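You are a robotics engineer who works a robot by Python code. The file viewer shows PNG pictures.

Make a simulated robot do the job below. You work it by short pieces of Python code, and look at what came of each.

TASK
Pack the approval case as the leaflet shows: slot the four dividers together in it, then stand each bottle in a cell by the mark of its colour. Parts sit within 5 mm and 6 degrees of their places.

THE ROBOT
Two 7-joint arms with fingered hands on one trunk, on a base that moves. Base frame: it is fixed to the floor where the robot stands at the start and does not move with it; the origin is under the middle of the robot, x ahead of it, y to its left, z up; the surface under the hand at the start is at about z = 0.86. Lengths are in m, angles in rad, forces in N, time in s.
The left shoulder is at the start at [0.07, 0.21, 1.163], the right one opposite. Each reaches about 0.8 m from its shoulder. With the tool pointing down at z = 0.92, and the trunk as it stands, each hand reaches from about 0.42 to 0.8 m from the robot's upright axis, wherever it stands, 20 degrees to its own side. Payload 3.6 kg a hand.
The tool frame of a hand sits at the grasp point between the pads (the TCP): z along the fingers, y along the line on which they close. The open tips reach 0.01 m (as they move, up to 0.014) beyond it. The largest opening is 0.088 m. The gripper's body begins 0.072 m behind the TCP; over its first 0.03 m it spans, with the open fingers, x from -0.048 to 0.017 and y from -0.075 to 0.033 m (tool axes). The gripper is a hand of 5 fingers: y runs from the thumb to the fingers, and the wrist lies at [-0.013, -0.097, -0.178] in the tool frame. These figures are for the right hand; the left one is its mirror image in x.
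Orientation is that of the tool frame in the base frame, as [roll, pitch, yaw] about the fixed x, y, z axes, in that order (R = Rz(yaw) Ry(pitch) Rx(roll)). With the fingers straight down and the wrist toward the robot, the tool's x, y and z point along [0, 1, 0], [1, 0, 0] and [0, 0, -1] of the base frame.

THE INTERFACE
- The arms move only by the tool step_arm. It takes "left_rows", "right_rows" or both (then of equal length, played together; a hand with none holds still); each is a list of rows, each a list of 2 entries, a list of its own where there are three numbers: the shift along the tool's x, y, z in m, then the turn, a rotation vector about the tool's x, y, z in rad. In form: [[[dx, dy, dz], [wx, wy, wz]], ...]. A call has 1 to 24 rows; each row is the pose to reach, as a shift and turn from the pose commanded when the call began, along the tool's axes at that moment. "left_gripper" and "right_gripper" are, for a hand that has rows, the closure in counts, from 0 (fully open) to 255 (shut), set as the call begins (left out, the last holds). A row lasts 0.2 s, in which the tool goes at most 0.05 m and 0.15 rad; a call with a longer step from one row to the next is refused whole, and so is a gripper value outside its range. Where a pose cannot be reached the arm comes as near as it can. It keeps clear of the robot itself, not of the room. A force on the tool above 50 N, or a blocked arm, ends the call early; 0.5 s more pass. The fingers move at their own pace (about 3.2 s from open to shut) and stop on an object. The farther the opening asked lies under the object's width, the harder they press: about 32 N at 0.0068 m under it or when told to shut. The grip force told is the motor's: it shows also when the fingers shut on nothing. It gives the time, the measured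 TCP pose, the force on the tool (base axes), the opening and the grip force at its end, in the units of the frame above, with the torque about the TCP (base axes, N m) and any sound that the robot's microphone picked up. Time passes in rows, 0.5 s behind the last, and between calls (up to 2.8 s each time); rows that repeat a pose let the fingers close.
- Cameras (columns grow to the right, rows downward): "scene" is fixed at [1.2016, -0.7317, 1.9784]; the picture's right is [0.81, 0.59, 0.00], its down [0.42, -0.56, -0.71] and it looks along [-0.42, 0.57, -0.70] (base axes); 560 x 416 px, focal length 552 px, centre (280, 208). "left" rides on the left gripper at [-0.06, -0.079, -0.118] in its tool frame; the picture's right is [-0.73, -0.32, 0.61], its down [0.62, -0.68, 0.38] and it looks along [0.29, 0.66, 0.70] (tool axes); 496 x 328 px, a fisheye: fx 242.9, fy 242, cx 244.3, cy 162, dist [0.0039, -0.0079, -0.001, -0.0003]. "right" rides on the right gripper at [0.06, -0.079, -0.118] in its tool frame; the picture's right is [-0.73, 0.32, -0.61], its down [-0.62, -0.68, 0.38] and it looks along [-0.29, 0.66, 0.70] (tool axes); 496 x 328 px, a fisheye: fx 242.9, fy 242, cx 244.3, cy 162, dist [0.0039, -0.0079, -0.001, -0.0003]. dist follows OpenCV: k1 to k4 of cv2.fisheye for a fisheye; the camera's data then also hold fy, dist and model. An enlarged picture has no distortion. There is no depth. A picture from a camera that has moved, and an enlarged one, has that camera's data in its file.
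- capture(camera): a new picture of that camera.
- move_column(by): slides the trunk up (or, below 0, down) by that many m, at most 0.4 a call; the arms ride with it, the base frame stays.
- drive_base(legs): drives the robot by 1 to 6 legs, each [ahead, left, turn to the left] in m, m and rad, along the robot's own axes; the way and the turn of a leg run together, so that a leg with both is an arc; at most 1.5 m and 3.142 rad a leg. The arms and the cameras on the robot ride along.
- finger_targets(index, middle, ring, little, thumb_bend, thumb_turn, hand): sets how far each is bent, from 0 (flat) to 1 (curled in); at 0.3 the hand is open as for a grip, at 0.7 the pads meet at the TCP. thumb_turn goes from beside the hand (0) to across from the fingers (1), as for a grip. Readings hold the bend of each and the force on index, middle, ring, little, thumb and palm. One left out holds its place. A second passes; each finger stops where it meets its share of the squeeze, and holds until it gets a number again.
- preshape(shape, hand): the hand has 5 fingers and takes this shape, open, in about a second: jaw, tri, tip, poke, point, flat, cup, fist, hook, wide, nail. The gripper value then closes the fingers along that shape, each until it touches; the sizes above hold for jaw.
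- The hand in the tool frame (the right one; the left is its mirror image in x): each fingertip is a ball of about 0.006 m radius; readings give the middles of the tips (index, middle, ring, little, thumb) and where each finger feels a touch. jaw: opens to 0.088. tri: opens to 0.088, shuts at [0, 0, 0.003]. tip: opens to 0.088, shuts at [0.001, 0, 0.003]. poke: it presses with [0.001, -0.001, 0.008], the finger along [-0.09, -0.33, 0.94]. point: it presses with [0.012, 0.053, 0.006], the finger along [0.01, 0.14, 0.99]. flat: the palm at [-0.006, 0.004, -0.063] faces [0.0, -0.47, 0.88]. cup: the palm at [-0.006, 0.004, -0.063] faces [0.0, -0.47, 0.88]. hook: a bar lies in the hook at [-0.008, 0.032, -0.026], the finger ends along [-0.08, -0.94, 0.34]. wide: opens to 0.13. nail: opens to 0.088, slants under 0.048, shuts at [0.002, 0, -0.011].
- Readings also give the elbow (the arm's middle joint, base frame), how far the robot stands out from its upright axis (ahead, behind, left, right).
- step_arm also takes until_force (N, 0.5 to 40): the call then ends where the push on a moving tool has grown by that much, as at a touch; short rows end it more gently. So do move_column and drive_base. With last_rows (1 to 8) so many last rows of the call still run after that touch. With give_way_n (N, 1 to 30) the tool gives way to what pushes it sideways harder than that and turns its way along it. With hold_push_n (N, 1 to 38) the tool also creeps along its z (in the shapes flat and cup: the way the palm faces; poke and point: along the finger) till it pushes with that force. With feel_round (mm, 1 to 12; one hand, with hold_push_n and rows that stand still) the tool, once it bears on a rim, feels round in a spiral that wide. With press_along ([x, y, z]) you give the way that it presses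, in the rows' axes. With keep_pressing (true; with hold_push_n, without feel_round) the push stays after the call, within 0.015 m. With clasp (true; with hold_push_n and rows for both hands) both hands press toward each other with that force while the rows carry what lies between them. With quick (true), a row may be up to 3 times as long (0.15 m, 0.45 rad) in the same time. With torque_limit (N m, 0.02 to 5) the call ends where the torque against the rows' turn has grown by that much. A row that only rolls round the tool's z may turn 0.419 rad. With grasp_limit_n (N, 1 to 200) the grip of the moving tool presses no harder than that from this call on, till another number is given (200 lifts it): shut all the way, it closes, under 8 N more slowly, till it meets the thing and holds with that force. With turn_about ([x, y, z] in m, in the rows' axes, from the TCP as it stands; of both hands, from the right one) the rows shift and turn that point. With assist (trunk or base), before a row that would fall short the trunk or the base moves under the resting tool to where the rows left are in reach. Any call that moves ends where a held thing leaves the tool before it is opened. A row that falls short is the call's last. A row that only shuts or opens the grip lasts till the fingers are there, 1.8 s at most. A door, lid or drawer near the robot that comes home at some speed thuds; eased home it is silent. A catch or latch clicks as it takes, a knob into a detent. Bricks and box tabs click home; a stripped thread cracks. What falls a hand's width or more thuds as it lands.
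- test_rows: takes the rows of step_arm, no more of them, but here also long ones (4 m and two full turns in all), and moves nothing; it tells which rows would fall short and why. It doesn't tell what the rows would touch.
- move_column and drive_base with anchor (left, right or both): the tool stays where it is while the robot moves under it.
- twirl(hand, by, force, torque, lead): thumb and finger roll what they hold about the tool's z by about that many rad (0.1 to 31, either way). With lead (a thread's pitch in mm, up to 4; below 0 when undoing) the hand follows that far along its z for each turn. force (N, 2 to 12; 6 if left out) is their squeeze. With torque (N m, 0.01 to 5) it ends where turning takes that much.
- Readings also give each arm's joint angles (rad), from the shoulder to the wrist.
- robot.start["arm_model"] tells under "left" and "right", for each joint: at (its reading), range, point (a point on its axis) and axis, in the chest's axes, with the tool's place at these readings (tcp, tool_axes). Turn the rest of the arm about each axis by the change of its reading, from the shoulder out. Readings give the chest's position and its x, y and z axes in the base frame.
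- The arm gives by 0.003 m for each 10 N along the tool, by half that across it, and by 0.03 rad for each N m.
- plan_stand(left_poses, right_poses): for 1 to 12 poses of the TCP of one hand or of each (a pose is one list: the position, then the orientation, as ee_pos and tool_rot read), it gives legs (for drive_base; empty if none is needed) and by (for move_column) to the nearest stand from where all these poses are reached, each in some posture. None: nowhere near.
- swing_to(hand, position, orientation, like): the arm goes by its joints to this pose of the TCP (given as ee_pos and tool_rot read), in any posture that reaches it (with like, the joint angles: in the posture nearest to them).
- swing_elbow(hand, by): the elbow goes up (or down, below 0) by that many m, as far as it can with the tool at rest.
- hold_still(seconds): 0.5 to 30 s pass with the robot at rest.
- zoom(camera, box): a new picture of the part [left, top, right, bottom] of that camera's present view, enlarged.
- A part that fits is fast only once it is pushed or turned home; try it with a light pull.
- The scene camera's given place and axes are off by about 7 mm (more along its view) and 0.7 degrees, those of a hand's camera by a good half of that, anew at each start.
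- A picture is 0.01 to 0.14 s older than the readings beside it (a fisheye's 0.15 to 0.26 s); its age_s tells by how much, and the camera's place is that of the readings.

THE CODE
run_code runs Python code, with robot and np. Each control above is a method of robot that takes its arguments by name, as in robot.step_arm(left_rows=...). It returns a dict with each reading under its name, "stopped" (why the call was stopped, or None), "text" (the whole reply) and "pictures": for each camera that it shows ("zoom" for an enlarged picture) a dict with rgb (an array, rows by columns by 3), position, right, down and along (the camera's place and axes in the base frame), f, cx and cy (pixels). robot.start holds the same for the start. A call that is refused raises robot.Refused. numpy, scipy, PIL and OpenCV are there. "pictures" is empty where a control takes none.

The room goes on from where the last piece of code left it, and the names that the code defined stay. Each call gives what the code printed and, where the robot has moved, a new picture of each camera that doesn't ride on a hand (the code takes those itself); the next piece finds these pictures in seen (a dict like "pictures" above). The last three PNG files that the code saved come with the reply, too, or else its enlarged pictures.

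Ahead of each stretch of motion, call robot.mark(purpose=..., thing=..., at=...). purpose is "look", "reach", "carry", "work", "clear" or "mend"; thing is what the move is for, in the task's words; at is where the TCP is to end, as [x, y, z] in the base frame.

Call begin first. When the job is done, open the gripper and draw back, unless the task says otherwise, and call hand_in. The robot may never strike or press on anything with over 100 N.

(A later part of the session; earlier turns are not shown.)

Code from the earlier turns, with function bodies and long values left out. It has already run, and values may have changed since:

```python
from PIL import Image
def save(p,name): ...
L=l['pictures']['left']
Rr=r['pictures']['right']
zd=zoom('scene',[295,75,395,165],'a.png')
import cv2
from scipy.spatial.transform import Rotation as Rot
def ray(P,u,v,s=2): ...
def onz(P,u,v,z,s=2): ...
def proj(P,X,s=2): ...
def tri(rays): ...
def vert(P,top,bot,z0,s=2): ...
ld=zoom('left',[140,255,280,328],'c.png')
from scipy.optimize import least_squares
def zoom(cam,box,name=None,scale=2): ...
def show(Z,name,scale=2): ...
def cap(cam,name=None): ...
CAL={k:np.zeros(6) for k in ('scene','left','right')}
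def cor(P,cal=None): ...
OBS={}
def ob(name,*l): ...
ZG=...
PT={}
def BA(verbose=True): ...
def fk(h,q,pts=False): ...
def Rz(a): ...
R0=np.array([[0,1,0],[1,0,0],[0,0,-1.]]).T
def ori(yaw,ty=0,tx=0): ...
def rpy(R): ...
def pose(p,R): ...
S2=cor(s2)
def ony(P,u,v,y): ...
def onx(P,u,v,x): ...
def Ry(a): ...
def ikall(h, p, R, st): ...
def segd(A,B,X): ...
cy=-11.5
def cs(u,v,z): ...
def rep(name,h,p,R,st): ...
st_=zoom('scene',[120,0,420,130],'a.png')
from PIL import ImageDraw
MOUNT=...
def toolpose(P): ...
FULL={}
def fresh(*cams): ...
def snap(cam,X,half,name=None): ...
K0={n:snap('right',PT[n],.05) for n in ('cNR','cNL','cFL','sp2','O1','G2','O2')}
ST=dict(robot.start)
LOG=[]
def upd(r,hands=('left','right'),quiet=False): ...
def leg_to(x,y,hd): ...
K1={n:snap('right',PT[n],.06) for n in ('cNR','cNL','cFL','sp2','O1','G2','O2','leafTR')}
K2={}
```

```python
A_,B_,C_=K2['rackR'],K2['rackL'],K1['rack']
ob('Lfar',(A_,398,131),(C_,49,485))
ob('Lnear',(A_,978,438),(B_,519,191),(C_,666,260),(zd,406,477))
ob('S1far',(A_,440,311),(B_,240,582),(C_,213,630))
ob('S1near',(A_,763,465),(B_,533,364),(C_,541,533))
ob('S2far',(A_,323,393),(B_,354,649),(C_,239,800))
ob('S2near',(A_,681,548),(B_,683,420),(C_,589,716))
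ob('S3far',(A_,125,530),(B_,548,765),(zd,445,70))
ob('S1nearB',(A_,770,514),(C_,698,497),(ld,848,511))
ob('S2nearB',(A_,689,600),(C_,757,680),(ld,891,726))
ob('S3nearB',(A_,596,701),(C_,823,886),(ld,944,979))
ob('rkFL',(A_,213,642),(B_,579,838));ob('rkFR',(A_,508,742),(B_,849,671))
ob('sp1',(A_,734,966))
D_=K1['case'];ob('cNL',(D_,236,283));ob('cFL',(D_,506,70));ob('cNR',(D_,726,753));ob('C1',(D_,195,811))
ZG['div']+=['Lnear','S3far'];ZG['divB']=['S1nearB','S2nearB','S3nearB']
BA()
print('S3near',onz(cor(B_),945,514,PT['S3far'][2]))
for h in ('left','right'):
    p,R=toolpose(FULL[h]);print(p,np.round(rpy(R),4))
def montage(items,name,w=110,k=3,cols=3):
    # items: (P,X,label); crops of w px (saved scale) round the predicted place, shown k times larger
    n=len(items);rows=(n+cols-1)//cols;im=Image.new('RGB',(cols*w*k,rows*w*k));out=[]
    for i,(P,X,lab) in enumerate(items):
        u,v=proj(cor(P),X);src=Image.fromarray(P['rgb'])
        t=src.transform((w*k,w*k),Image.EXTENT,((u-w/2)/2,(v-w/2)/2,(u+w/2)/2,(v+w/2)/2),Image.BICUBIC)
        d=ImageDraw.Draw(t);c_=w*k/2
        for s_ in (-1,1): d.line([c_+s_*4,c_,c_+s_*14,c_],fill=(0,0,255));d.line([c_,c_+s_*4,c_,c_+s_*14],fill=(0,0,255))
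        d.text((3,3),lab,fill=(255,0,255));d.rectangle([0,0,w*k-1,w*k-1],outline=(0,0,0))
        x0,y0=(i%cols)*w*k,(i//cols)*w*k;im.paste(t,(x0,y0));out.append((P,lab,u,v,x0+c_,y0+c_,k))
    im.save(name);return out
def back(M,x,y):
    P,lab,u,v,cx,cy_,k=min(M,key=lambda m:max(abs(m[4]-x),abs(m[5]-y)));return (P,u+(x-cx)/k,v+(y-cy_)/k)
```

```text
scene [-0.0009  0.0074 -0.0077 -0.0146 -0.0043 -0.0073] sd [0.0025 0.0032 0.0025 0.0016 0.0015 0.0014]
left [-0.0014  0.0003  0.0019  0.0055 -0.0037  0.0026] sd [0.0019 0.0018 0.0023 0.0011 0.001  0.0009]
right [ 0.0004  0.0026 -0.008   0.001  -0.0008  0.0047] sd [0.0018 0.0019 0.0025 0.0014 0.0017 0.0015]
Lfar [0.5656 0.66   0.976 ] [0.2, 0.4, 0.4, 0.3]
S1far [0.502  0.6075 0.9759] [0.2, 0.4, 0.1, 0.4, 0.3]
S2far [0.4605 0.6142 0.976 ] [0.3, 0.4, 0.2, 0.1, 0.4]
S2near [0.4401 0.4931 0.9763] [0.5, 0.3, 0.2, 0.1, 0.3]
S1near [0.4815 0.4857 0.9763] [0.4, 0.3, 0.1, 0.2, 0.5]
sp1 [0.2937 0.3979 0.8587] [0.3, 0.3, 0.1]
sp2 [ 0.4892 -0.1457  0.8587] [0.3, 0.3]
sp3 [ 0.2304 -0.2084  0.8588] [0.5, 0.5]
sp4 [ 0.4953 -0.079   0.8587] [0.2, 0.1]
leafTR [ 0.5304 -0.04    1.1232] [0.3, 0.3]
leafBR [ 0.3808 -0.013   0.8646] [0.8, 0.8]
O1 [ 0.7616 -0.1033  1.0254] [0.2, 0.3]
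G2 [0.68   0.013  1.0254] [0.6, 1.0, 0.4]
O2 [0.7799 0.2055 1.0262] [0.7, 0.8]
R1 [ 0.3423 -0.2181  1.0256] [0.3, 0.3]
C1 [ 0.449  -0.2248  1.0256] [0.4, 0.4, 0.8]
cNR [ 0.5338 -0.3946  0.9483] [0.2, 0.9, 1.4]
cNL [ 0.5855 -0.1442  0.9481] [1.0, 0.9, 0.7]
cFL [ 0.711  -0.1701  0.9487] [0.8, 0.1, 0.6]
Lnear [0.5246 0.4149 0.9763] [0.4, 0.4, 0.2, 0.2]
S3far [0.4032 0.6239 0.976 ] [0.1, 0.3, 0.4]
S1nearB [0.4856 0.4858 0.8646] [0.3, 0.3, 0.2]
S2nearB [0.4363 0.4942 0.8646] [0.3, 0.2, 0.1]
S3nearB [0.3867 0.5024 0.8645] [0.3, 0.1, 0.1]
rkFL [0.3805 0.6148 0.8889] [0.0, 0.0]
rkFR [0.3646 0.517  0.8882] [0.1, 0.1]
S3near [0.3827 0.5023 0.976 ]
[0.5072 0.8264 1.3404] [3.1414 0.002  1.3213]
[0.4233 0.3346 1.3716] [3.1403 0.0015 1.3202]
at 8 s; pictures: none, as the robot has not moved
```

```python
def cur(h):
    fresh(h);return toolpose(FULL[h])
def dense(p0,Ra,wps,blend=.04):
    Ps=[np.array(p0,float)]+[np.array(w[0],float) for w in wps];Rs=[Ra]+[w[1] for w in wps]
    V=[np.r_[p,Rot.from_matrix(Ra.T@R).as_rotvec()] for p,R in zip(Ps,Rs)]
    ln=lambda d:max(np.linalg.norm(d[:3]),np.linalg.norm(d[3:])/3,1e-6)
    out=[V[0]];last=V[0]
    for i in range(1,len(V)):
        if i<len(V)-1:
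            bl=wps[i-1][2] if len(wps[i-1])>2 else blend
            a_=V[i]+(V[i-1]-V[i])*min(.5,bl/ln(V[i]-V[i-1]));b_=V[i]+(V[i+1]-V[i])*min(.5,bl/ln(V[i+1]-V[i]))
            out+=list(np.linspace(last,a_,40)[1:]);out+=[(1-t)**2*a_+2*t*(1-t)*V[i]+t*t*b_ for t in np.linspace(0,1,30)[1:]];last=b_
        else: out+=list(np.linspace(last,V[i],40)[1:])
    return np.array(out)
def plan(h,wps,step=.04,n=None,start=None,minrows=2):
    p0,Ra=start or cur(h);D=dense(p0,Ra,wps);d=np.diff(D,axis=0)
    s=np.r_[0,np.cumsum(np.maximum(np.linalg.norm(d[:,:3],axis=1),np.linalg.norm(d[:,3:],axis=1)/3)+1e-9)]
    def prof(n):
        k=np.arange(n)+1.;w=np.minimum(1,np.minimum(k,n+1-k)/2.5);return np.cumsum(w)/w.sum(),w.max()/w.sum()
    if n is None:
        n=minrows
        while prof(n)[1]*s[-1]>step: n+=1
    t=prof(n)[0]*s[-1];X=np.array([np.interp(t,s,D[:,j]) for j in range(6)]).T
    rows=[[[float(v) for v in Ra.T@(x[:3]-p0)],[float(v) for v in x[3:]]] for x in X]
    return rows,[(x[:3],Ra@Rot.from_rotvec(x[3:]).as_matrix()) for x in X]
def stand():
    c_=ST['chest position'];ax=np.array(ST['chest axes'])[0];return (c_[0],c_[1],np.degrees(np.arctan2(ax[1],ax[0])),c_[2])
def go(h,wps,step=.04,grip=None,test=True,hold=0,**kw):
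    rows,_=plan(h,wps,step);rows+=[rows[-1]]*hold
    assert len(rows)<=24,len(rows)
    if test:
        t=robot.test_rows(**{h+'_rows':rows})['text']
        if not t.startswith('every row'): raise Exception(t)
    a_={h+'_rows':rows,**kw}
    if grip is not None: a_[h+'_gripper']=int(grip)
    r=upd(robot.step_arm(**a_),hands=(h,))
    p,R=cur(h);print('  rows',len(rows),'at',p,'err mm',np.round((p-wps[-1][0])*1000,1),'deg',np.round(np.degrees(Rot.from_matrix(R@wps[-1][1].T).as_rotvec()),2))
    return r
def cnt(w): return int(round(255*(1-w/.088)))
ry=-9.5;RU=Rz(np.radians(ry))[:,0];RV=Rz(np.radians(ry))[:,1];UP=np.array([0,0,1.])
g3=PT['S3nearB']+RV*(.0617-.02);g3[2]=.976-.015;print(g3)
robot.mark(purpose='reach',thing='short divider',at=[float(x) for x in g3])
r=go('right',[(g3+UP*.13,ori(ry),.08),(g3+UP*.04,ori(ry))],grip=cnt(.026))
print(r['text']);print(r['pictures'].keys())
show(FULL['right'],'a.png');fresh('left','scene')
K3={'R':snap('right',g3+UP*.02,.07,'b.png'),'S':snap('scene',g3+UP*.03,.09,'c.png')}
```

```text
[0.3936 0.5435 0.961 ]
t 11.4 stopped: None base [-0.036, 0.6668, -0.249] chest [-0.0308, 0.6716, 1.3592]
  extra {"right joints allow a turn about the tool's z of": [1.745, -3.491]}
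  right [0.391, 0.5445, 1.0008] [-3.139, 0.004, 1.406] F [-0.4, -0.4, 0.1] M [0.0, -0.03, 0.02] w 0.0262 g 0.0 ff [0.1, 0.0, 0.1, 0.0, 0.0, 0.0] elb [0.2491, 0.3051, 1.336] q [1.546, 0.326, -2.169, 2.004, 0.574, -1.218, 1.99]
  rows 13 at [0.3903 0.543  1.0023] err mm [-3.3 -0.5  1.3] deg [-0.15 -0.05 -0.03]
time: 11.4
left_ee_pos: [0.5077, 0.8261, 1.3392]
left_tool_rot: [-3.141, 0.002, 1.32]
left_force: [-0.2, -0.1, -0.2]
left_moment: [-0.03, 0.01, 0.0]
left_width: 0.0877
left_grasp_force: 0.0
left_shape: jaw
left_bend: [0.3, 0.3, 0.3, 0.3, 0.3, 0.97]
left_finger forces: [0.0, 0.0, 0.0, 0.0, 0.1, 0.0]
left_fingertips: [[-0.0048, 0.0487, 0.0018], [0.0083, 0.0503, 0.0038], [0.0229, 0.0497, 0.0], [0.0367, 0.0477, -0.0159], [-0.0003, -0.0503, 0.0012]]
left_joint angles: [2.121, 1.215, -1.667, 2.028, 1.457, -1.419, 0.824]
left_elbow: [0.2674, 1.0964, 1.4275]
right_ee_pos: [0.391, 0.5445, 1.0008]
right_tool_rot: [-3.139, 0.004, 1.406]
right_force: [-0.4, -0.4, 0.1]
right_moment: [0.0, -0.03, 0.02]
right_width: 0.0262
right_grasp_force: 0.0
right_shape: jaw
right_bend: [0.58, 0.59, 0.58, 0.58, 0.59, 1.0]
right_finger forces: [0.1, 0.0, 0.1, 0.0, 0.0, 0.0]
right_fingertips: [[0.0053, 0.019, 0.0036], [-0.0087, 0.0194, 0.0033], [-0.0228, 0.0186, 0.0002], [-0.0366, 0.0207, -0.0101], [-0.0001, -0.0183, 0.0028]]
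right_joint angles: [1.546, 0.326, -2.169, 2.004, 0.574, -1.218, 1.99]
right_elbow: [0.2491, 0.3051, 1.336]
right joints allow a turn about the tool's z of: [1.745, -3.491]
trunk travel left (down, up): [-0.898, 0.042]
robot x, y, heading: [-0.036, 0.6668, -0.249]
stands out: [0.552, 0.267, 0.557, 0.353]
chest position: [-0.0308, 0.6716, 1.3592]
chest axes: [[0.9687, -0.2481, -0.0026], [0.2481, 0.9687, -0.0011], [0.0028, 0.0004, 1.0]]
dict_keys([])
at 11 s; pictures: scene, a.png, b.png, c.png
```

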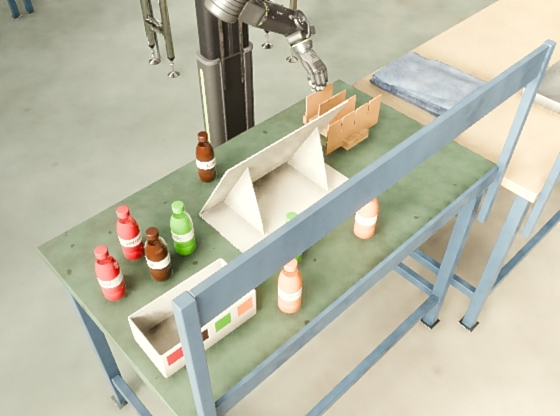

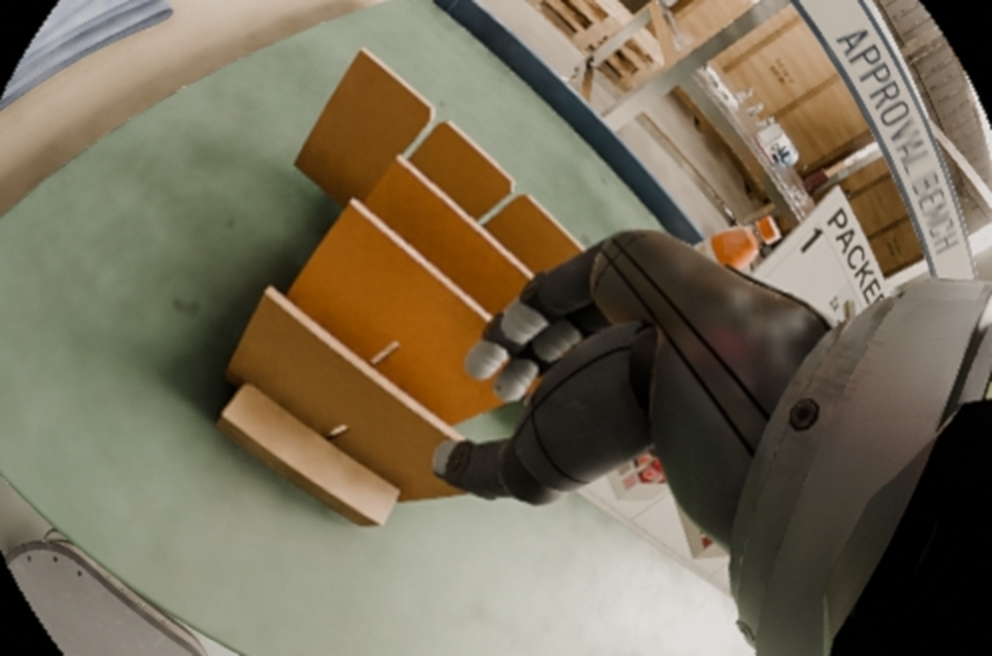

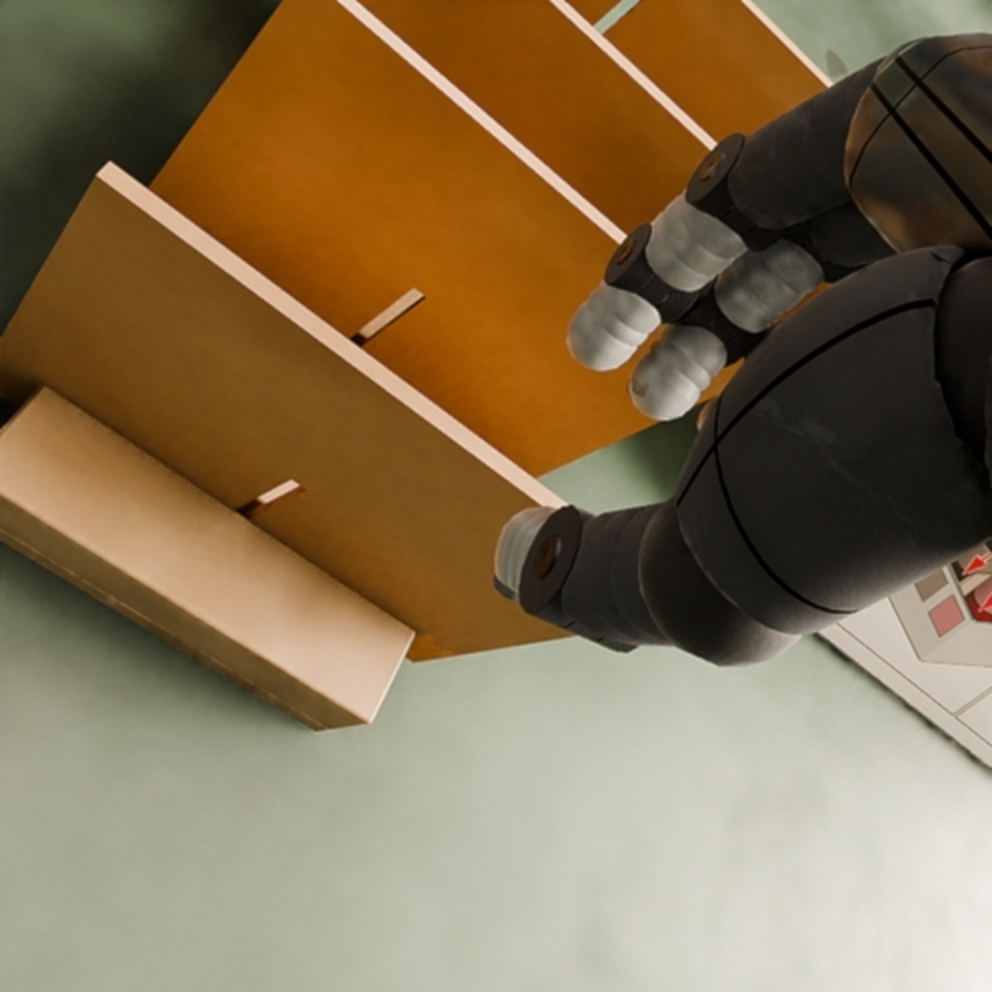

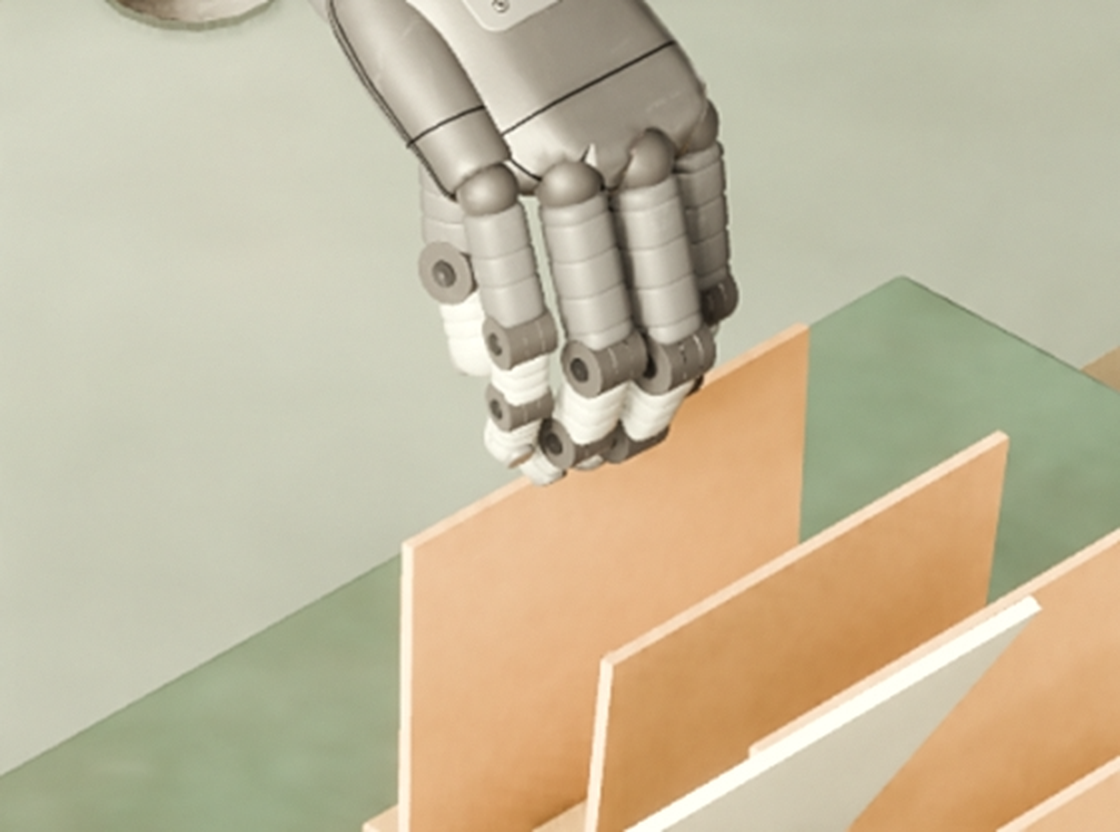

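```python
KNOWN=[]
def BA(verbose=True):
    names=list(OBS);cams=['scene','left','right']
    x0=np.concatenate([CAL[k] for k in cams]+[tri([ray(cor(P),u,v) for P,u,v in OBS[n]])[0] for n in names])
    def f(x,det=False):
        cal={k:x[6*i:6*i+6] for i,k in enumerate(cams)};X={n:x[18+3*i:21+3*i] for i,n in enumerate(names)}
        r=[];cache={};D={}
        for k in cams:
            sp,sa=((np.array([.005,.005,.008]),.008) if k=='scene' else (np.array([.003,.003,.005]),.005))
            r+=list(cal[k][:3]/sp)+list(cal[k][3:]/sa)
        for n,Y,P,u,v in [(n,X[n],*o) for n in names for o in OBS[n]]+[('known',*k) for k in KNOWN]:
            if id(P) not in cache: cache[id(P)]=cor(P,cal)
            o,d=ray(cache[id(P)],u,v);w=Y-o;e=w-d*(w@d);r+=list(e/0.0004);D.setdefault(n,[]).append(round(float(np.linalg.norm(e))*1000,1))
        for g,ns in ZG.items():
            z=np.array([X[n][2] for n in ns if n in X]);r+=list((z-z.mean())/0.0003)
            if g=='table': r.append((z.mean()-.86)/.004)
        if det: return cal,X,D
        return np.array(r)
    s=least_squares(f,x0,loss='soft_l1',f_scale=2.,x_scale=.001,max_nfev=15)
    cal,X,D=f(s.x,True);CAL.update(cal);PT.update(X)
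    sd=np.sqrt(np.diag(np.linalg.inv(s.jac.T@s.jac)))
    for i,k in enumerate(cams): print(k,CAL[k],'sd',sd[6*i:6*i+6])
    print('known',D.get('known'))
    if verbose:
        for n in names: print(n,X[n],D[n])
def tipw(P,tips,i):
    p,R=toolpose(P);return p+R@np.array(tips[i])
E_=K3['R'];F_=K3['S']
KNOWN+=[(tipw(E_,ST['right_fingertips'],0),E_,597,341),(tipw(E_,ST['right_fingertips'],1),E_,659,390)]
ob('S3far',(E_,102,169),(F_,804,325));ob('rkFR',(E_,370,722));ob('S2far',(F_,1004,434));ob('S2near',(F_,607,661));ob('S1near',(F_,754,749))
ob('S3near',(F_,407,546),(B_,945,514));ZG['div'].append('S3near')
BA(False)
for n in ('Lfar','S1far','S2far','rkFL'): K3[n]=snap('right',PT[n],.04)
tl=snap('left',tipw(FULL['left'],ST['left_fingertips'],0),.03,'b.png')
tr=snap('right',tipw(FULL['right'],ST['right_fingertips'],0),.03,'c.png')
M=montage([(K3[n],PT[n],n) for n in ('Lfar','S1far','S2far','rkFL')],'a.png',cols=2)
def circ(P,Xs,rad,name):
    im=Image.fromarray(P['rgb']);im=im.resize((im.width*2,im.height*2),Image.LANCZOS);d=ImageDraw.Draw(im);Q=cor(P)
    for X in Xs:
        n=X-Q['position'];n/=np.linalg.norm(n);e1=np.cross(n,[0,0,1]);e1/=np.linalg.norm(e1);e2=np.cross(n,e1)
        d.line([tuple(proj(Q,X+rad*(e1*np.cos(t)+e2*np.sin(t)))) for t in np.linspace(0,2*np.pi,40)],fill=(0,0,255))
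    im.save(name)
circ(tl,[tipw(tl,ST['left_fingertips'],i) for i in range(5)],.006,'b.png');circ(tr,[tipw(tr,ST['right_fingertips'],i) for i in range(5)],.006,'c.png')
```

```text
scene [ 0.0034  0.0076 -0.0074 -0.0155 -0.0055 -0.0085] sd [0.0019 0.0028 0.0015 0.0014 0.0012 0.0011]
left [-0.0015 -0.0033  0.0044  0.0046 -0.0035  0.0017] sd [0.0013 0.0009 0.0017 0.0009 0.0008 0.0006]
right [ 0.0011 -0.0011 -0.0051  0.0001  0.0008  0.0014] sd [0.0004 0.0005 0.0022 0.0011 0.0013 0.0009]
known [0.2, 0.2]
at 11 s; pictures: a.png, b.png, c.png
```

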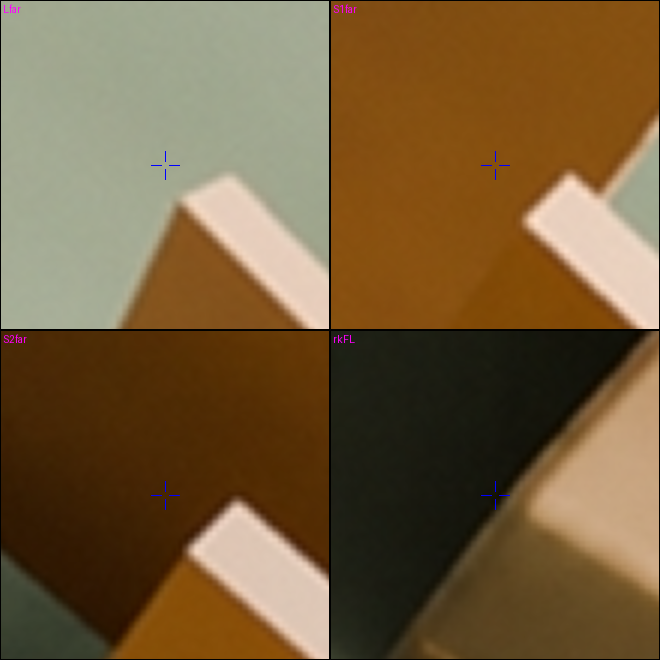

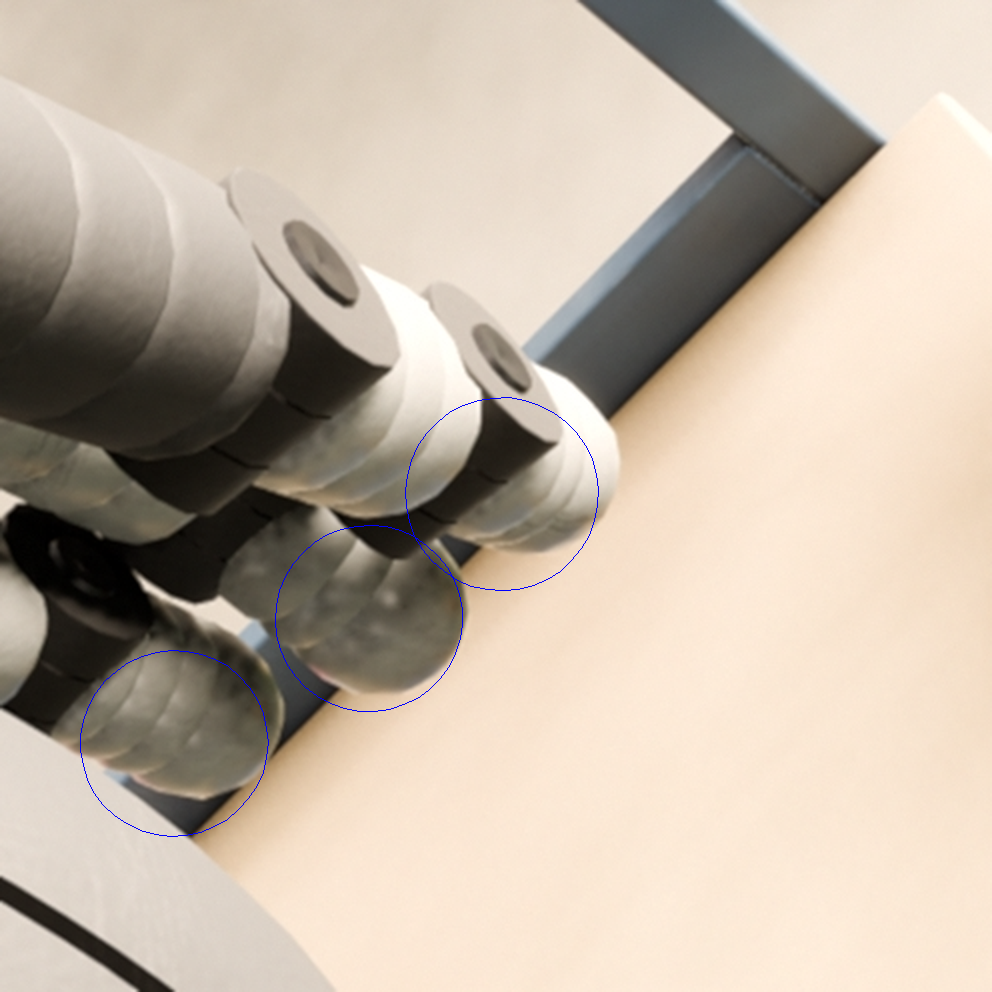

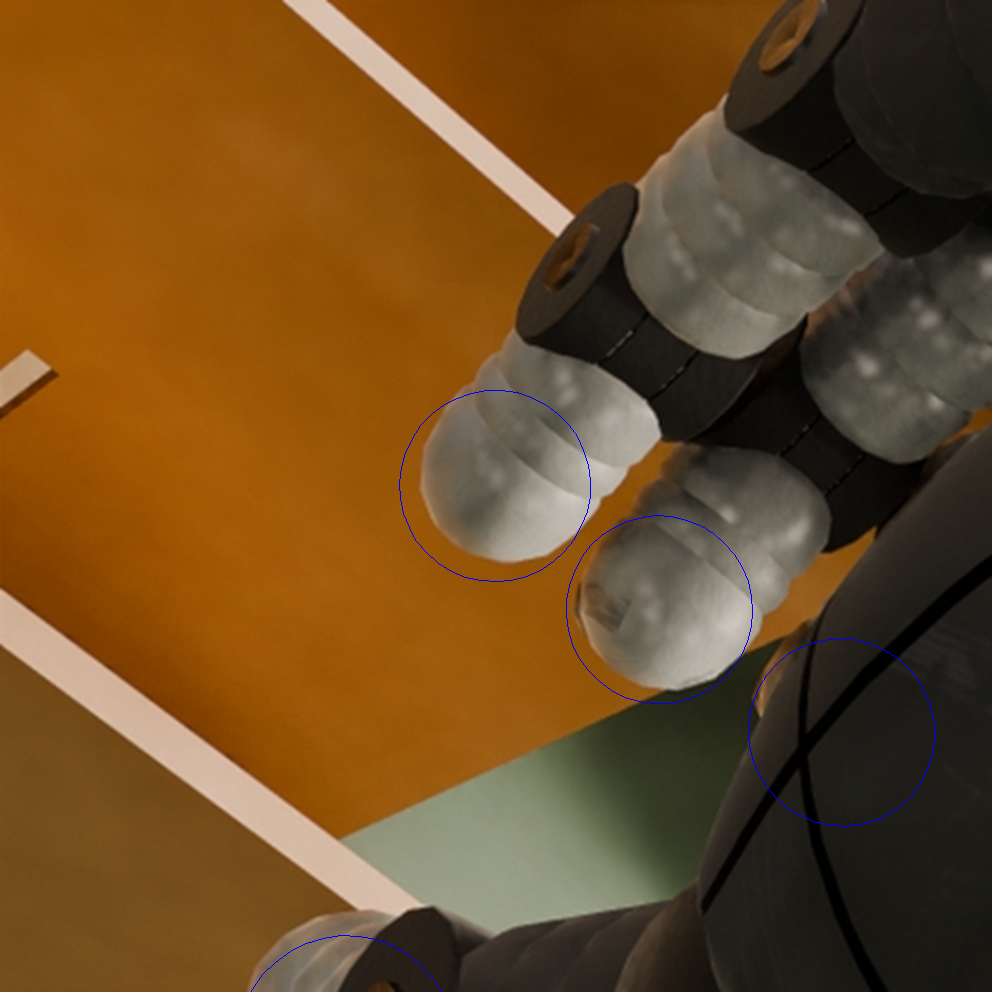

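```python
def cmpz(P,Q):
    s=Q['f']/P['f'];Mx=np.array([[s,0,Q['cx']-s*P['cx']+.5*s-.5],[0,s,Q['cy']-s*P['cy']+.5*s-.5]])
    w=cv2.warpAffine(cv2.cvtColor(P['rgb'],cv2.COLOR_RGB2GRAY),Mx,Q['rgb'].shape[1::-1],flags=cv2.INTER_CUBIC)
    m=cv2.erode(cv2.warpAffine(np.ones(P['rgb'].shape[:2],np.uint8),Mx,Q['rgb'].shape[1::-1]),np.ones((15,15)))
    W=np.eye(2,3,dtype=np.float32);cc,W=cv2.findTransformECC(cv2.cvtColor(Q['rgb'],cv2.COLOR_RGB2GRAY),w,W,cv2.MOTION_AFFINE,(3,100,1e-6),m,5);return cc,W
print(E_['f'],tr['f'],cmpz(E_,tr))
ob('Lfar',back(M,205,188));ob('S1far',back(M,545,196));ob('S2far',back(M,212,524));ob('rkFL',back(M,527,512))
KNOWN[:]=[(tipw(tr,ST['right_fingertips'],0),tr,511,472),(tipw(tr,ST['right_fingertips'],1),tr,670,600),
(tipw(tl,ST['left_fingertips'],0),tl,530,460),(tipw(tl,ST['left_fingertips'],1),tl,379,605),(tipw(tl,ST['left_fingertips'],2),tl,196,712)]
BA()
```

```text
526.9 1352.6 (0.9929915455831365, array([[1.0002, 0.0003, 0.2638],
       [0.0003, 0.9993, 0.293 ]], dtype=float32))
scene [ 0.0019  0.0044 -0.0074 -0.0159 -0.0055 -0.0077] sd [0.0018 0.0021 0.0014 0.0013 0.0011 0.001 ]
left [-0.0026 -0.0017  0.0021  0.0049 -0.0028  0.0018] sd [0.0003 0.0003 0.0008 0.0007 0.0008 0.0005]
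right [-0.0003 -0.001  -0.009  -0.0005  0.0036  0.0004] sd [0.0003 0.0003 0.0008 0.001  0.0008 0.0006]
known [0.3, 0.2, 1.0, 0.9, 0.3]
Lfar [0.5666 0.6584 0.9778] [0.2, 0.6, 0.3, 0.3, 0.3]
S1far [0.5032 0.606  0.9777] [0.1, 0.6, 0.2, 0.6, 0.3, 0.6]
S2far [0.4619 0.6129 0.9777] [0.1, 0.5, 0.2, 0.2, 0.4, 0.4, 0.5]
S2near [0.4415 0.4921 0.978 ] [0.7, 0.4, 0.3, 0.1, 0.2, 0.0]
S1near [0.4829 0.4847 0.978 ] [0.6, 0.4, 0.4, 0.3, 0.4, 0.2]
sp1 [0.2955 0.3966 0.861 ] [0.3, 0.2, 0.2]
sp2 [ 0.4908 -0.1455  0.8611] [0.4, 0.4]
sp3 [ 0.2323 -0.2082  0.861 ] [0.6, 0.5]
sp4 [ 0.4968 -0.0789  0.861 ] [0.1, 0.1]
leafTR [ 0.5315 -0.0389  1.1249] [0.6, 0.6]
leafBR [ 0.3828 -0.0134  0.8673] [0.8, 0.8]
O1 [ 0.7622 -0.1022  1.0276] [0.1, 0.1]
G2 [0.6808 0.0136 1.0274] [0.5, 1.1, 0.3]
O2 [0.7796 0.2051 1.0279] [1.0, 0.5]
R1 [ 0.3439 -0.2172  1.0275] [0.6, 0.6]
C1 [ 0.4507 -0.224   1.0275] [0.2, 0.8, 1.4]
cNR [ 0.5359 -0.3942  0.9512] [0.5, 0.7, 1.7]
cNL [ 0.587  -0.1443  0.9508] [0.8, 1.7, 0.8]
cFL [ 0.7123 -0.1694  0.9513] [0.7, 0.3, 1.5]
Lnear [0.526  0.414  0.9781] [0.7, 0.4, 0.1, 0.4]
S3far [0.4046 0.6226 0.9776] [0.1, 0.4, 0.3, 0.6, 0.4]
S1nearB [0.4868 0.4843 0.8669] [0.4, 0.4, 0.3]
S2nearB [0.4376 0.4927 0.8669] [0.3, 0.3, 0.0]
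S3nearB [0.3881 0.5008 0.8669] [0.2, 0.1, 0.2]
rkFL [0.3818 0.6133 0.8897] [0.2, 0.1, 0.3]
rkFR [0.3659 0.5155 0.8895] [0.2, 0.2, 0.3]
S3near [0.3843 0.5014 0.9779] [0.2, 0.2]
at 11 s; pictures: none, as the robot has not moved
```

```python
g3=PT['S3nearB']+RV*(.0617-.02)-RU*.0004;g3[2]=.9778-.015;print(g3)
r=go('right',[(g3,ori(ry))],step=.015)
def grip(h,c_,n=1,**kw):
    r=upd(robot.step_arm(**{h+'_rows':[[[0,0,0],[0,0,0]]]*n,h+'_gripper':int(c_)},**kw),hands=(h,));print('  tips',r[h+'_fingertips']);return r
p,R=cur('right')
if np.linalg.norm(p-g3)<.002 and r['stopped'] is None:
    r=grip('right',255)
fresh('right','scene')
K4={'R':snap('right',g3-UP*.02+RV*.02,.075,'a.png'),'S':snap('scene',g3,.09,'b.png')}
```

```text
[0.3946 0.542  0.9628]
t 12.7 stopped: None base [-0.036, 0.6668, -0.249] chest [-0.0311, 0.6714, 1.3608]
  extra {"right joints allow a turn about the tool's z of": [1.745, -3.316]}
  right [0.3957, 0.5429, 0.9627] [-3.139, 0.004, 1.406] F [0.1, 0.6, -0.5] M [-0.01, -0.01, 0.0] w 0.0262 g 0.0 ff [0.0, 0.0, 0.1, 0.0, 0.0, 0.0] elb [0.2518, 0.3102, 1.3111] q [1.456, 0.298, -2.203, 1.899, 0.496, -1.169, 2.004]
  rows 4 at [0.396  0.5428 0.9628] err mm [1.4 0.8 0. ] deg [-0.16  0.15  0.12]
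t 14.8 stopped: None base [-0.036, 0.6668, -0.249] chest [-0.0311, 0.6715, 1.3609]
  extra {'left_mean force': [-0.19, 0.13, 0.11], 'right_mean force': [-0.13, 0.12, 0.29], 'right_touch': [[0.0044, 0.0009, 0.0029], [-0.0113, 0.0008, 0.0018], [-0.0229, 0.0004, -0.0003], [-0.0366, -0.0001, -0.0104], [-0.0002, -0.0025, 0.0022]], "right joints allow a turn about the tool's z of": [1.745, -3.316]}
  right [0.3957, 0.543, 0.9624] [-3.137, 0.004, 1.413] F [-0.9, 0.1, -0.3] M [-0.02, 0.03, 0.28] w 0.0001 g 31.9 ff [14.4, 8.0, 5.5, 3.5, 31.9, 0.0] elb [0.2511, 0.313, 1.3085] q [1.459, 0.298, -2.206, 1.899, 0.496, -1.162, 2.0]
  tips [[0.0053, 0.0038, 0.0031], [-0.0111, 0.0045, 0.0018], [-0.023, 0.0042, -0.0003], [-0.0354, 0.0037, -0.0099], [0.0, -0.0051, 0.0017]]
at 15 s; pictures: scene, a.png, b.png
```

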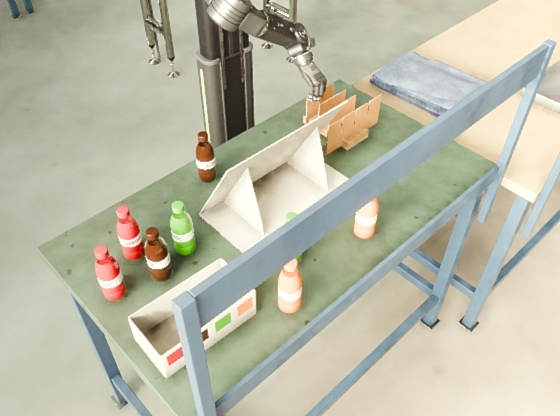

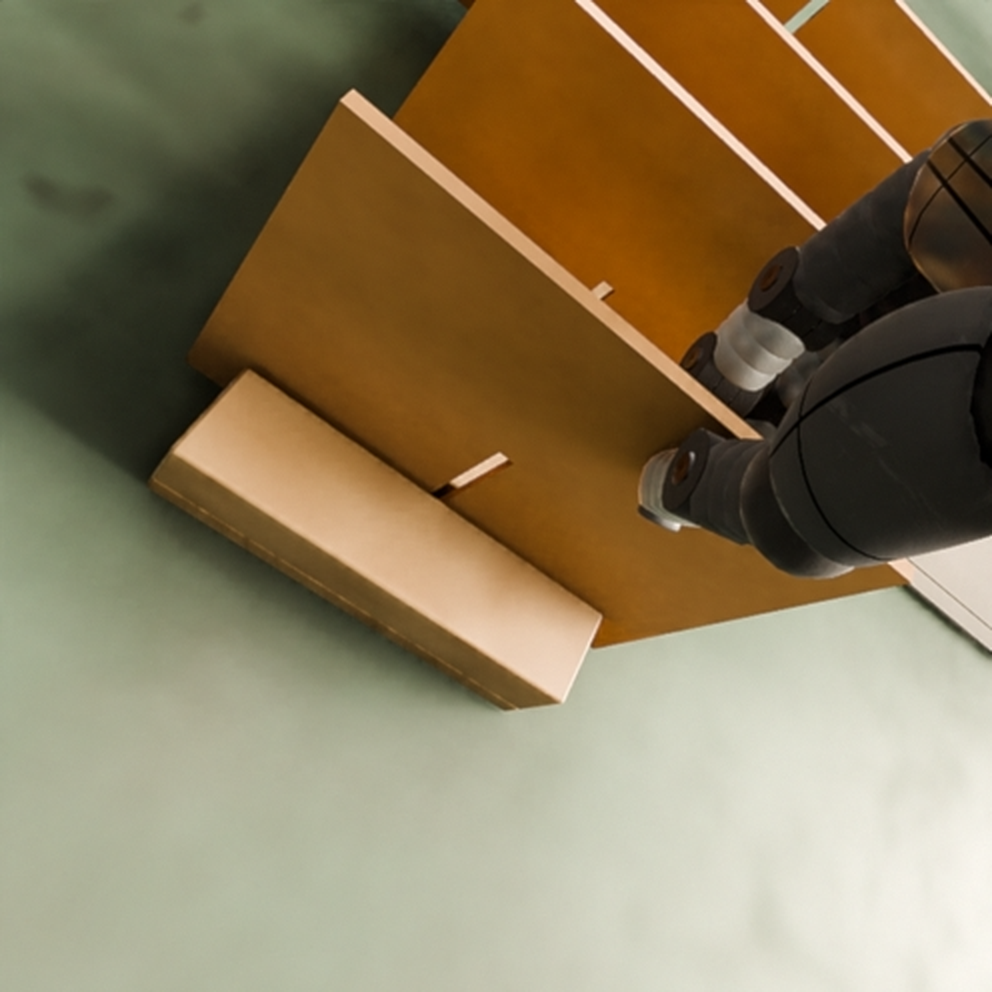

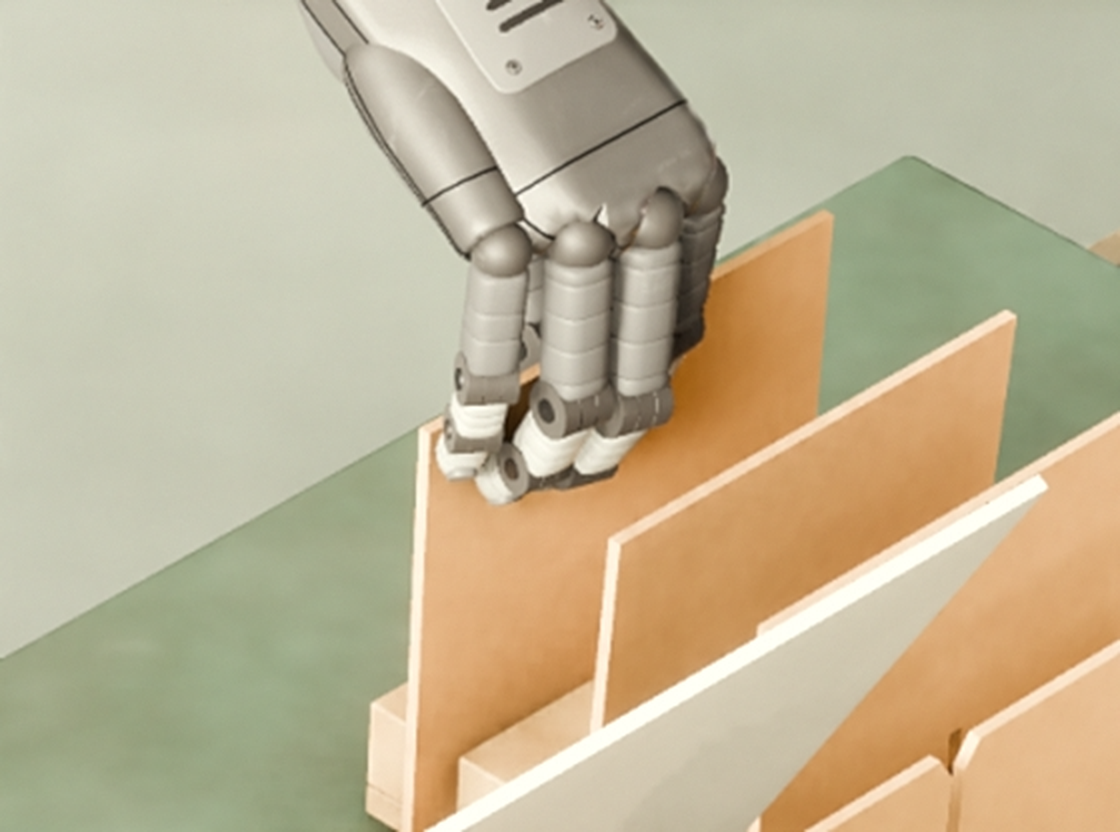

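```python
print(ST['right_bend'])
r=upd(robot.finger_targets(ring=0.6,little=0.6,hand='right'),hands=('right',));print(r['right_fingertips'],r['right_bend'],r['right_shape'])
fresh('right','scene')
K4={'R':snap('right',g3-UP*.02+RV*.02,.075,'a.png')}
print(toolpose(FULL['right']))
```

```text
[0.71, 0.71, 0.71, 0.71, 0.71, 1.0]
t 15.7 stopped: None base [-0.036, 0.6668, -0.249] chest [-0.0311, 0.6714, 1.3609]
  extra {'left_mean force': [0.08, -0.16, -0.21], 'right_mean force': [-0.15, -0.18, -0.05], 'right_touch': [[0.0049, 0.0035, 0.0022], [-0.0118, 0.0033, 0.0032], None, None, [0.0001, -0.0002, 0.0018]]}
  right [0.396, 0.5428, 0.9629] [-3.138, 0.004, 1.406] F [0.1, 0.4, 0.3] M [0.0, -0.03, 0.03] w 0.0001 g 28.6 ff [17.1, 11.3, 0.1, 0.1, 28.7, 0.0] elb [0.2517, 0.3116, 1.3098] q [1.457, 0.298, -2.204, 1.899, 0.496, -1.168, 2.005]
[[0.0044, 0.0055, 0.0028], [-0.0122, 0.0057, 0.0026], [-0.0225, 0.0162, -0.0004], [-0.0398, 0.0176, -0.0088], [0.0003, -0.0041, 0.0027]] [0.7, 0.7, 0.61, 0.6, 0.71, 1.0] fingers
(array([0.3959, 0.5422, 0.9631]), array([[ 0.1632,  0.9866, -0.0021],
       [ 0.9866, -0.1632, -0.0016],
       [-0.0019, -0.0018, -1.    ]]))
at 16 s; pictures: scene, a.png
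```

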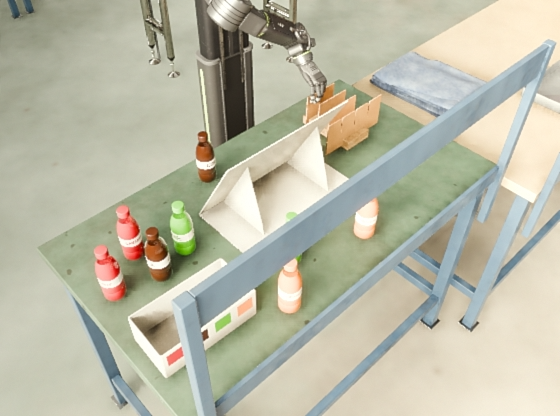

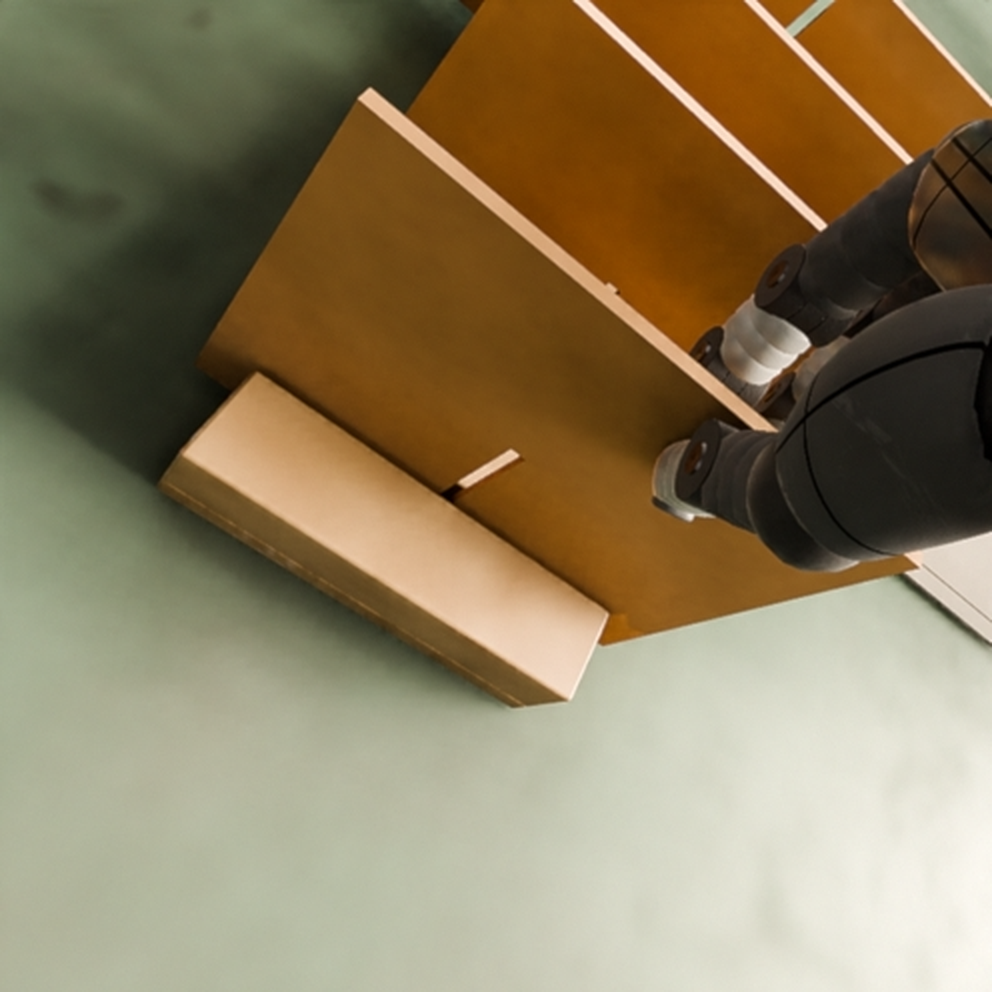

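```python
def plan(h,wps,step=.04,start=None,v0=.012,v1=.008,k=.6,minrows=2):
    p0,Ra=start or cur(h);D=dense(p0,Ra,wps);d=np.diff(D,axis=0)
    s=np.r_[0,np.cumsum(np.maximum(np.linalg.norm(d[:,:3],axis=1),np.linalg.norm(d[:,3:],axis=1)/3)+1e-9)]
    ss=np.linspace(0,s[-1],400);v=np.minimum(step,np.minimum(v0+k*ss,v1+k*(s[-1]-ss)));tt=np.r_[0,np.cumsum(np.diff(ss)/v[1:])]
    n=max(minrows,int(np.ceil(tt[-1])));t=np.interp(np.arange(1,n+1)/n*tt[-1],tt,ss)
    X=np.array([np.interp(t,s,D[:,j]) for j in range(6)]).T
    rows=[[[float(v) for v in Ra.T@(x[:3]-p0)],[float(v) for v in x[3:]]] for x in X]
    return rows,[(x[:3],Ra@Rot.from_rotvec(x[3:]).as_matrix()) for x in X]
def report(h,w):
    p,R=cur(h);print('  ',h,'at',p,'err mm',np.round((p-w[0])*1000,1),'deg',np.round(np.degrees(Rot.from_matrix(R@w[1].T).as_rotvec()),2))
def go(h,wps,step=.04,grip=None,test=True,hold=0,v0=.012,v1=.008,**kw):
    rows,_=plan(h,wps,step,v0=v0,v1=v1);rows+=[rows[-1]]*hold
    assert len(rows)<=24,len(rows)
    if test:
        t=robot.test_rows(**{h+'_rows':rows})['text']
        if not t.startswith('every row'): raise Exception(t)
    a_={h+'_rows':rows,**kw}
    if grip is not None: a_[h+'_gripper']=int(grip)
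    r=upd(robot.step_arm(**a_),hands=(h,));report(h,wps[-1])
    return r
def both(lr,rr,dl=0,dr=0):
    Z=[[0.,0.,0.],[0.,0.,0.]];lr=[Z]*dl+lr;rr=[Z]*dr+rr;n=max(len(lr),len(rr))
    return dict(left_rows=lr+[lr[-1]]*(n-len(lr)),right_rows=rr+[rr[-1]]*(n-len(rr)))
CST=(.15,0.,-15,1.36)
def ride(p,R,frm,to):
    B=Rz(np.radians(to[2]-frm[2]));q=B@(np.array(p)-[frm[0],frm[1],0])+[to[0],to[1],0];return q,B@R
p,R=cur('right')
pc,Rc=ride(cs(0,-.2,1.26),ori(cy+90),CST,stand());print(pc)
wr=[(p+UP*.14,R,.07),(pc,Rc)]
Lc=(PT['Lfar']+PT['Lnear'])/2-RU*.0036
gL=Lc+RV*.042;gL[2]=.9778-.015;print(gL)
wl=[(gL+UP*.13,ori(ry),.08),(gL+UP*.035,ori(ry))]
rr,pr=plan('right',wr,.045,v0=.006);lr,pl=plan('left',wl,.045);print(len(rr),len(lr))
for i in range(0,len(pr),3): rep(str(i),'right',*pr[i],stand())
arg=both(lr,rr,dl=24-len(lr)-1)
t=robot.test_rows(**arg)['text'];print(t)
if t.startswith('every row'):
    robot.mark(purpose='reach',thing='long divider',at=[float(x) for x in gL])
    r=upd(robot.step_arm(**arg,left_gripper=cnt(.026)));report('right',wr[-1]);report('left',wl[-1])
    fresh('scene');p,R=toolpose(FULL['right'])
    K5={'R':snap('right',p+R@[.02,0,.03],.08,'a.png'),'L':snap('left',gL-RV*.03,.1,'b.png'),'S':snap('scene',gL,.1,'c.png')}
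```

```text
[0.4063 0.2002 1.26  ]
[0.5497 0.5783 0.9628]
18 13
0          d=0.39 mg 0.29 | phi -24..-4 Ez 1.06..1.06 clr 0.320 | phi 72..136 Ez 1.19..1.39 clr 0.319
3          d=0.35 mg 0.28 | phi 96..148 Ez 1.32..1.48 clr 0.357
6          d=0.33 mg 0.33 | phi 72..136 Ez 1.26..1.51 clr 0.361
9          d=0.37 mg 0.49 | phi 60..120 Ez 1.24..1.48 clr 0.351
12         d=0.45 mg 0.44 | phi 68..120 Ez 1.30..1.48 clr 0.345
15         d=0.53 mg 0.05 | phi 116..124 Ez 1.46..1.47 clr 0.347
right hand would fall short: row 17, 18, 19, 20, 21, 22, 23 (row 17: joint 3, 5, 6 at its end (1 is at the shoulder); short by 0.004 m and 0.017 rad; no clear posture reaches the last pose from here; it does with the base 0.1 m ahead and 0.0 to the left; it does with the tool turned by [-0.262, 0.052, 0.0] rad about the base axes; with assist the robot looks for a place from which the rows are in reach)
left fingertips at the last pose, as now bent (base frame): [[0.595, 0.565, 0.996], [0.599, 0.578, 0.995], [0.601, 0.592, 0.998], [0.601, 0.605, 1.014], [0.499, 0.586, 0.997]]
right fingertips at the last pose, as now bent (base frame): [[0.402, 0.205, 1.252], [0.419, 0.203, 1.252], [0.431, 0.211, 1.255], [0.448, 0.209, 1.264], [0.405, 0.196, 1.253]]
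at 16 s; pictures: scene
```

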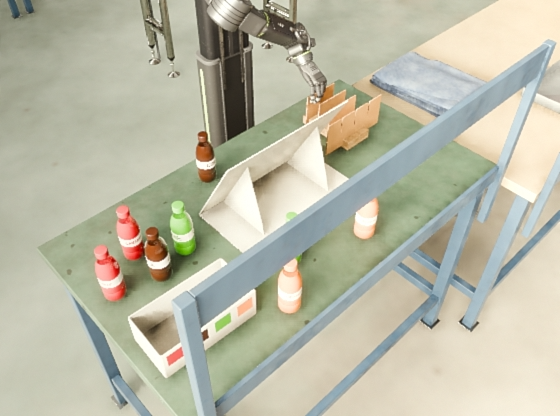

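```python
p,R=cur('right')
pc,Rc=ride(cs(-.01,-.2,1.26),ori(cy+60),CST,stand());print(pc);rep('c','right',pc,Rc,stand())
wr=[(p+UP*.14,R,.07),(pc,Rc)]
rr,pr=plan('right',wr,.045,v0=.006);lr,pl=plan('left',wl,.045);print(len(rr),len(lr))
arg=both(lr,rr,dl=9)
t=robot.test_rows(**arg)['text'];print(t)
if t.startswith('every row'):
    robot.mark(purpose='reach',thing='long divider',at=[float(x) for x in gL])
    r=upd(robot.step_arm(**arg,left_gripper=cnt(.026)));report('right',wr[-1]);report('left',wl[-1])
    fresh('scene');p,R=toolpose(FULL['right'])
    K5={'R':snap('right',p+R@[.02,0,.03],.08,'a.png'),'L':snap('left',gL-RV*.03,.1,'b.png'),'S':snap('scene',gL,.1,'c.png')}
```

```text
[0.3964 0.2021 1.26  ]
c          d=0.50 mg 0.26 | phi 80..112 Ez 1.37..1.46 clr 0.379
15 13
every row is in reach
left fingertips at the last pose, as now bent (base frame): [[0.595, 0.565, 0.996], [0.599, 0.578, 0.995], [0.601, 0.592, 0.998], [0.601, 0.605, 1.014], [0.499, 0.586, 0.997]]
right fingertips at the last pose, as now bent (base frame): [[0.395, 0.209, 1.252], [0.409, 0.198, 1.252], [0.424, 0.198, 1.255], [0.437, 0.188, 1.264], [0.393, 0.198, 1.253]]
t 21.4 stopped: None base [-0.036, 0.6668, -0.249] chest [-0.0307, 0.6683, 1.3623]
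  extra {'right_touch': [[0.0047, 0.0049, 0.0035], [-0.0106, 0.0021, 0.0022], None, None, [0.0, -0.0005, 0.002]], "left joints allow a turn about the tool's z of": [0.698, -1.396], "right joints allow a turn about the tool's z of": [2.269, -0.349]}
  left [0.5488, 0.577, 0.9981] [-3.138, 0.0, 1.406] F [0.6, 0.4, -0.4] M [-0.01, 0.0, 0.01] w 0.0249 g 0.0 ff [0.0, 0.0, 0.1, 0.0, 0.0, 0.1] elb [0.3912, 0.856, 1.3201] q [1.482, 0.328, -2.046, 1.482, 0.77, -0.995, 1.672]
  right [0.396, 0.2008, 1.2566] [3.14, -0.008, 2.427] F [0.4, 1.1, -0.6] M [0.02, -0.02, 0.03] w 0.0001 g 28.8 ff [18.7, 10.0, 0.0, 0.0, 28.6, 0.0] elb [0.0489, 0.153, 1.418] q [2.005, 1.154, -1.943, 1.417, 2.253, -1.223, -0.948]
   right at [0.3954 0.201  1.2573] err mm [-1.  -1.1 -2.7] deg [ 0.5   0.13 -0.08]
   left at [0.5474 0.5768 0.9998] err mm [-2.3 -1.5  2. ] deg [ 0.08  0.04 -0.03]
at 21 s; pictures: scene, a.png, b.png, c.png
```

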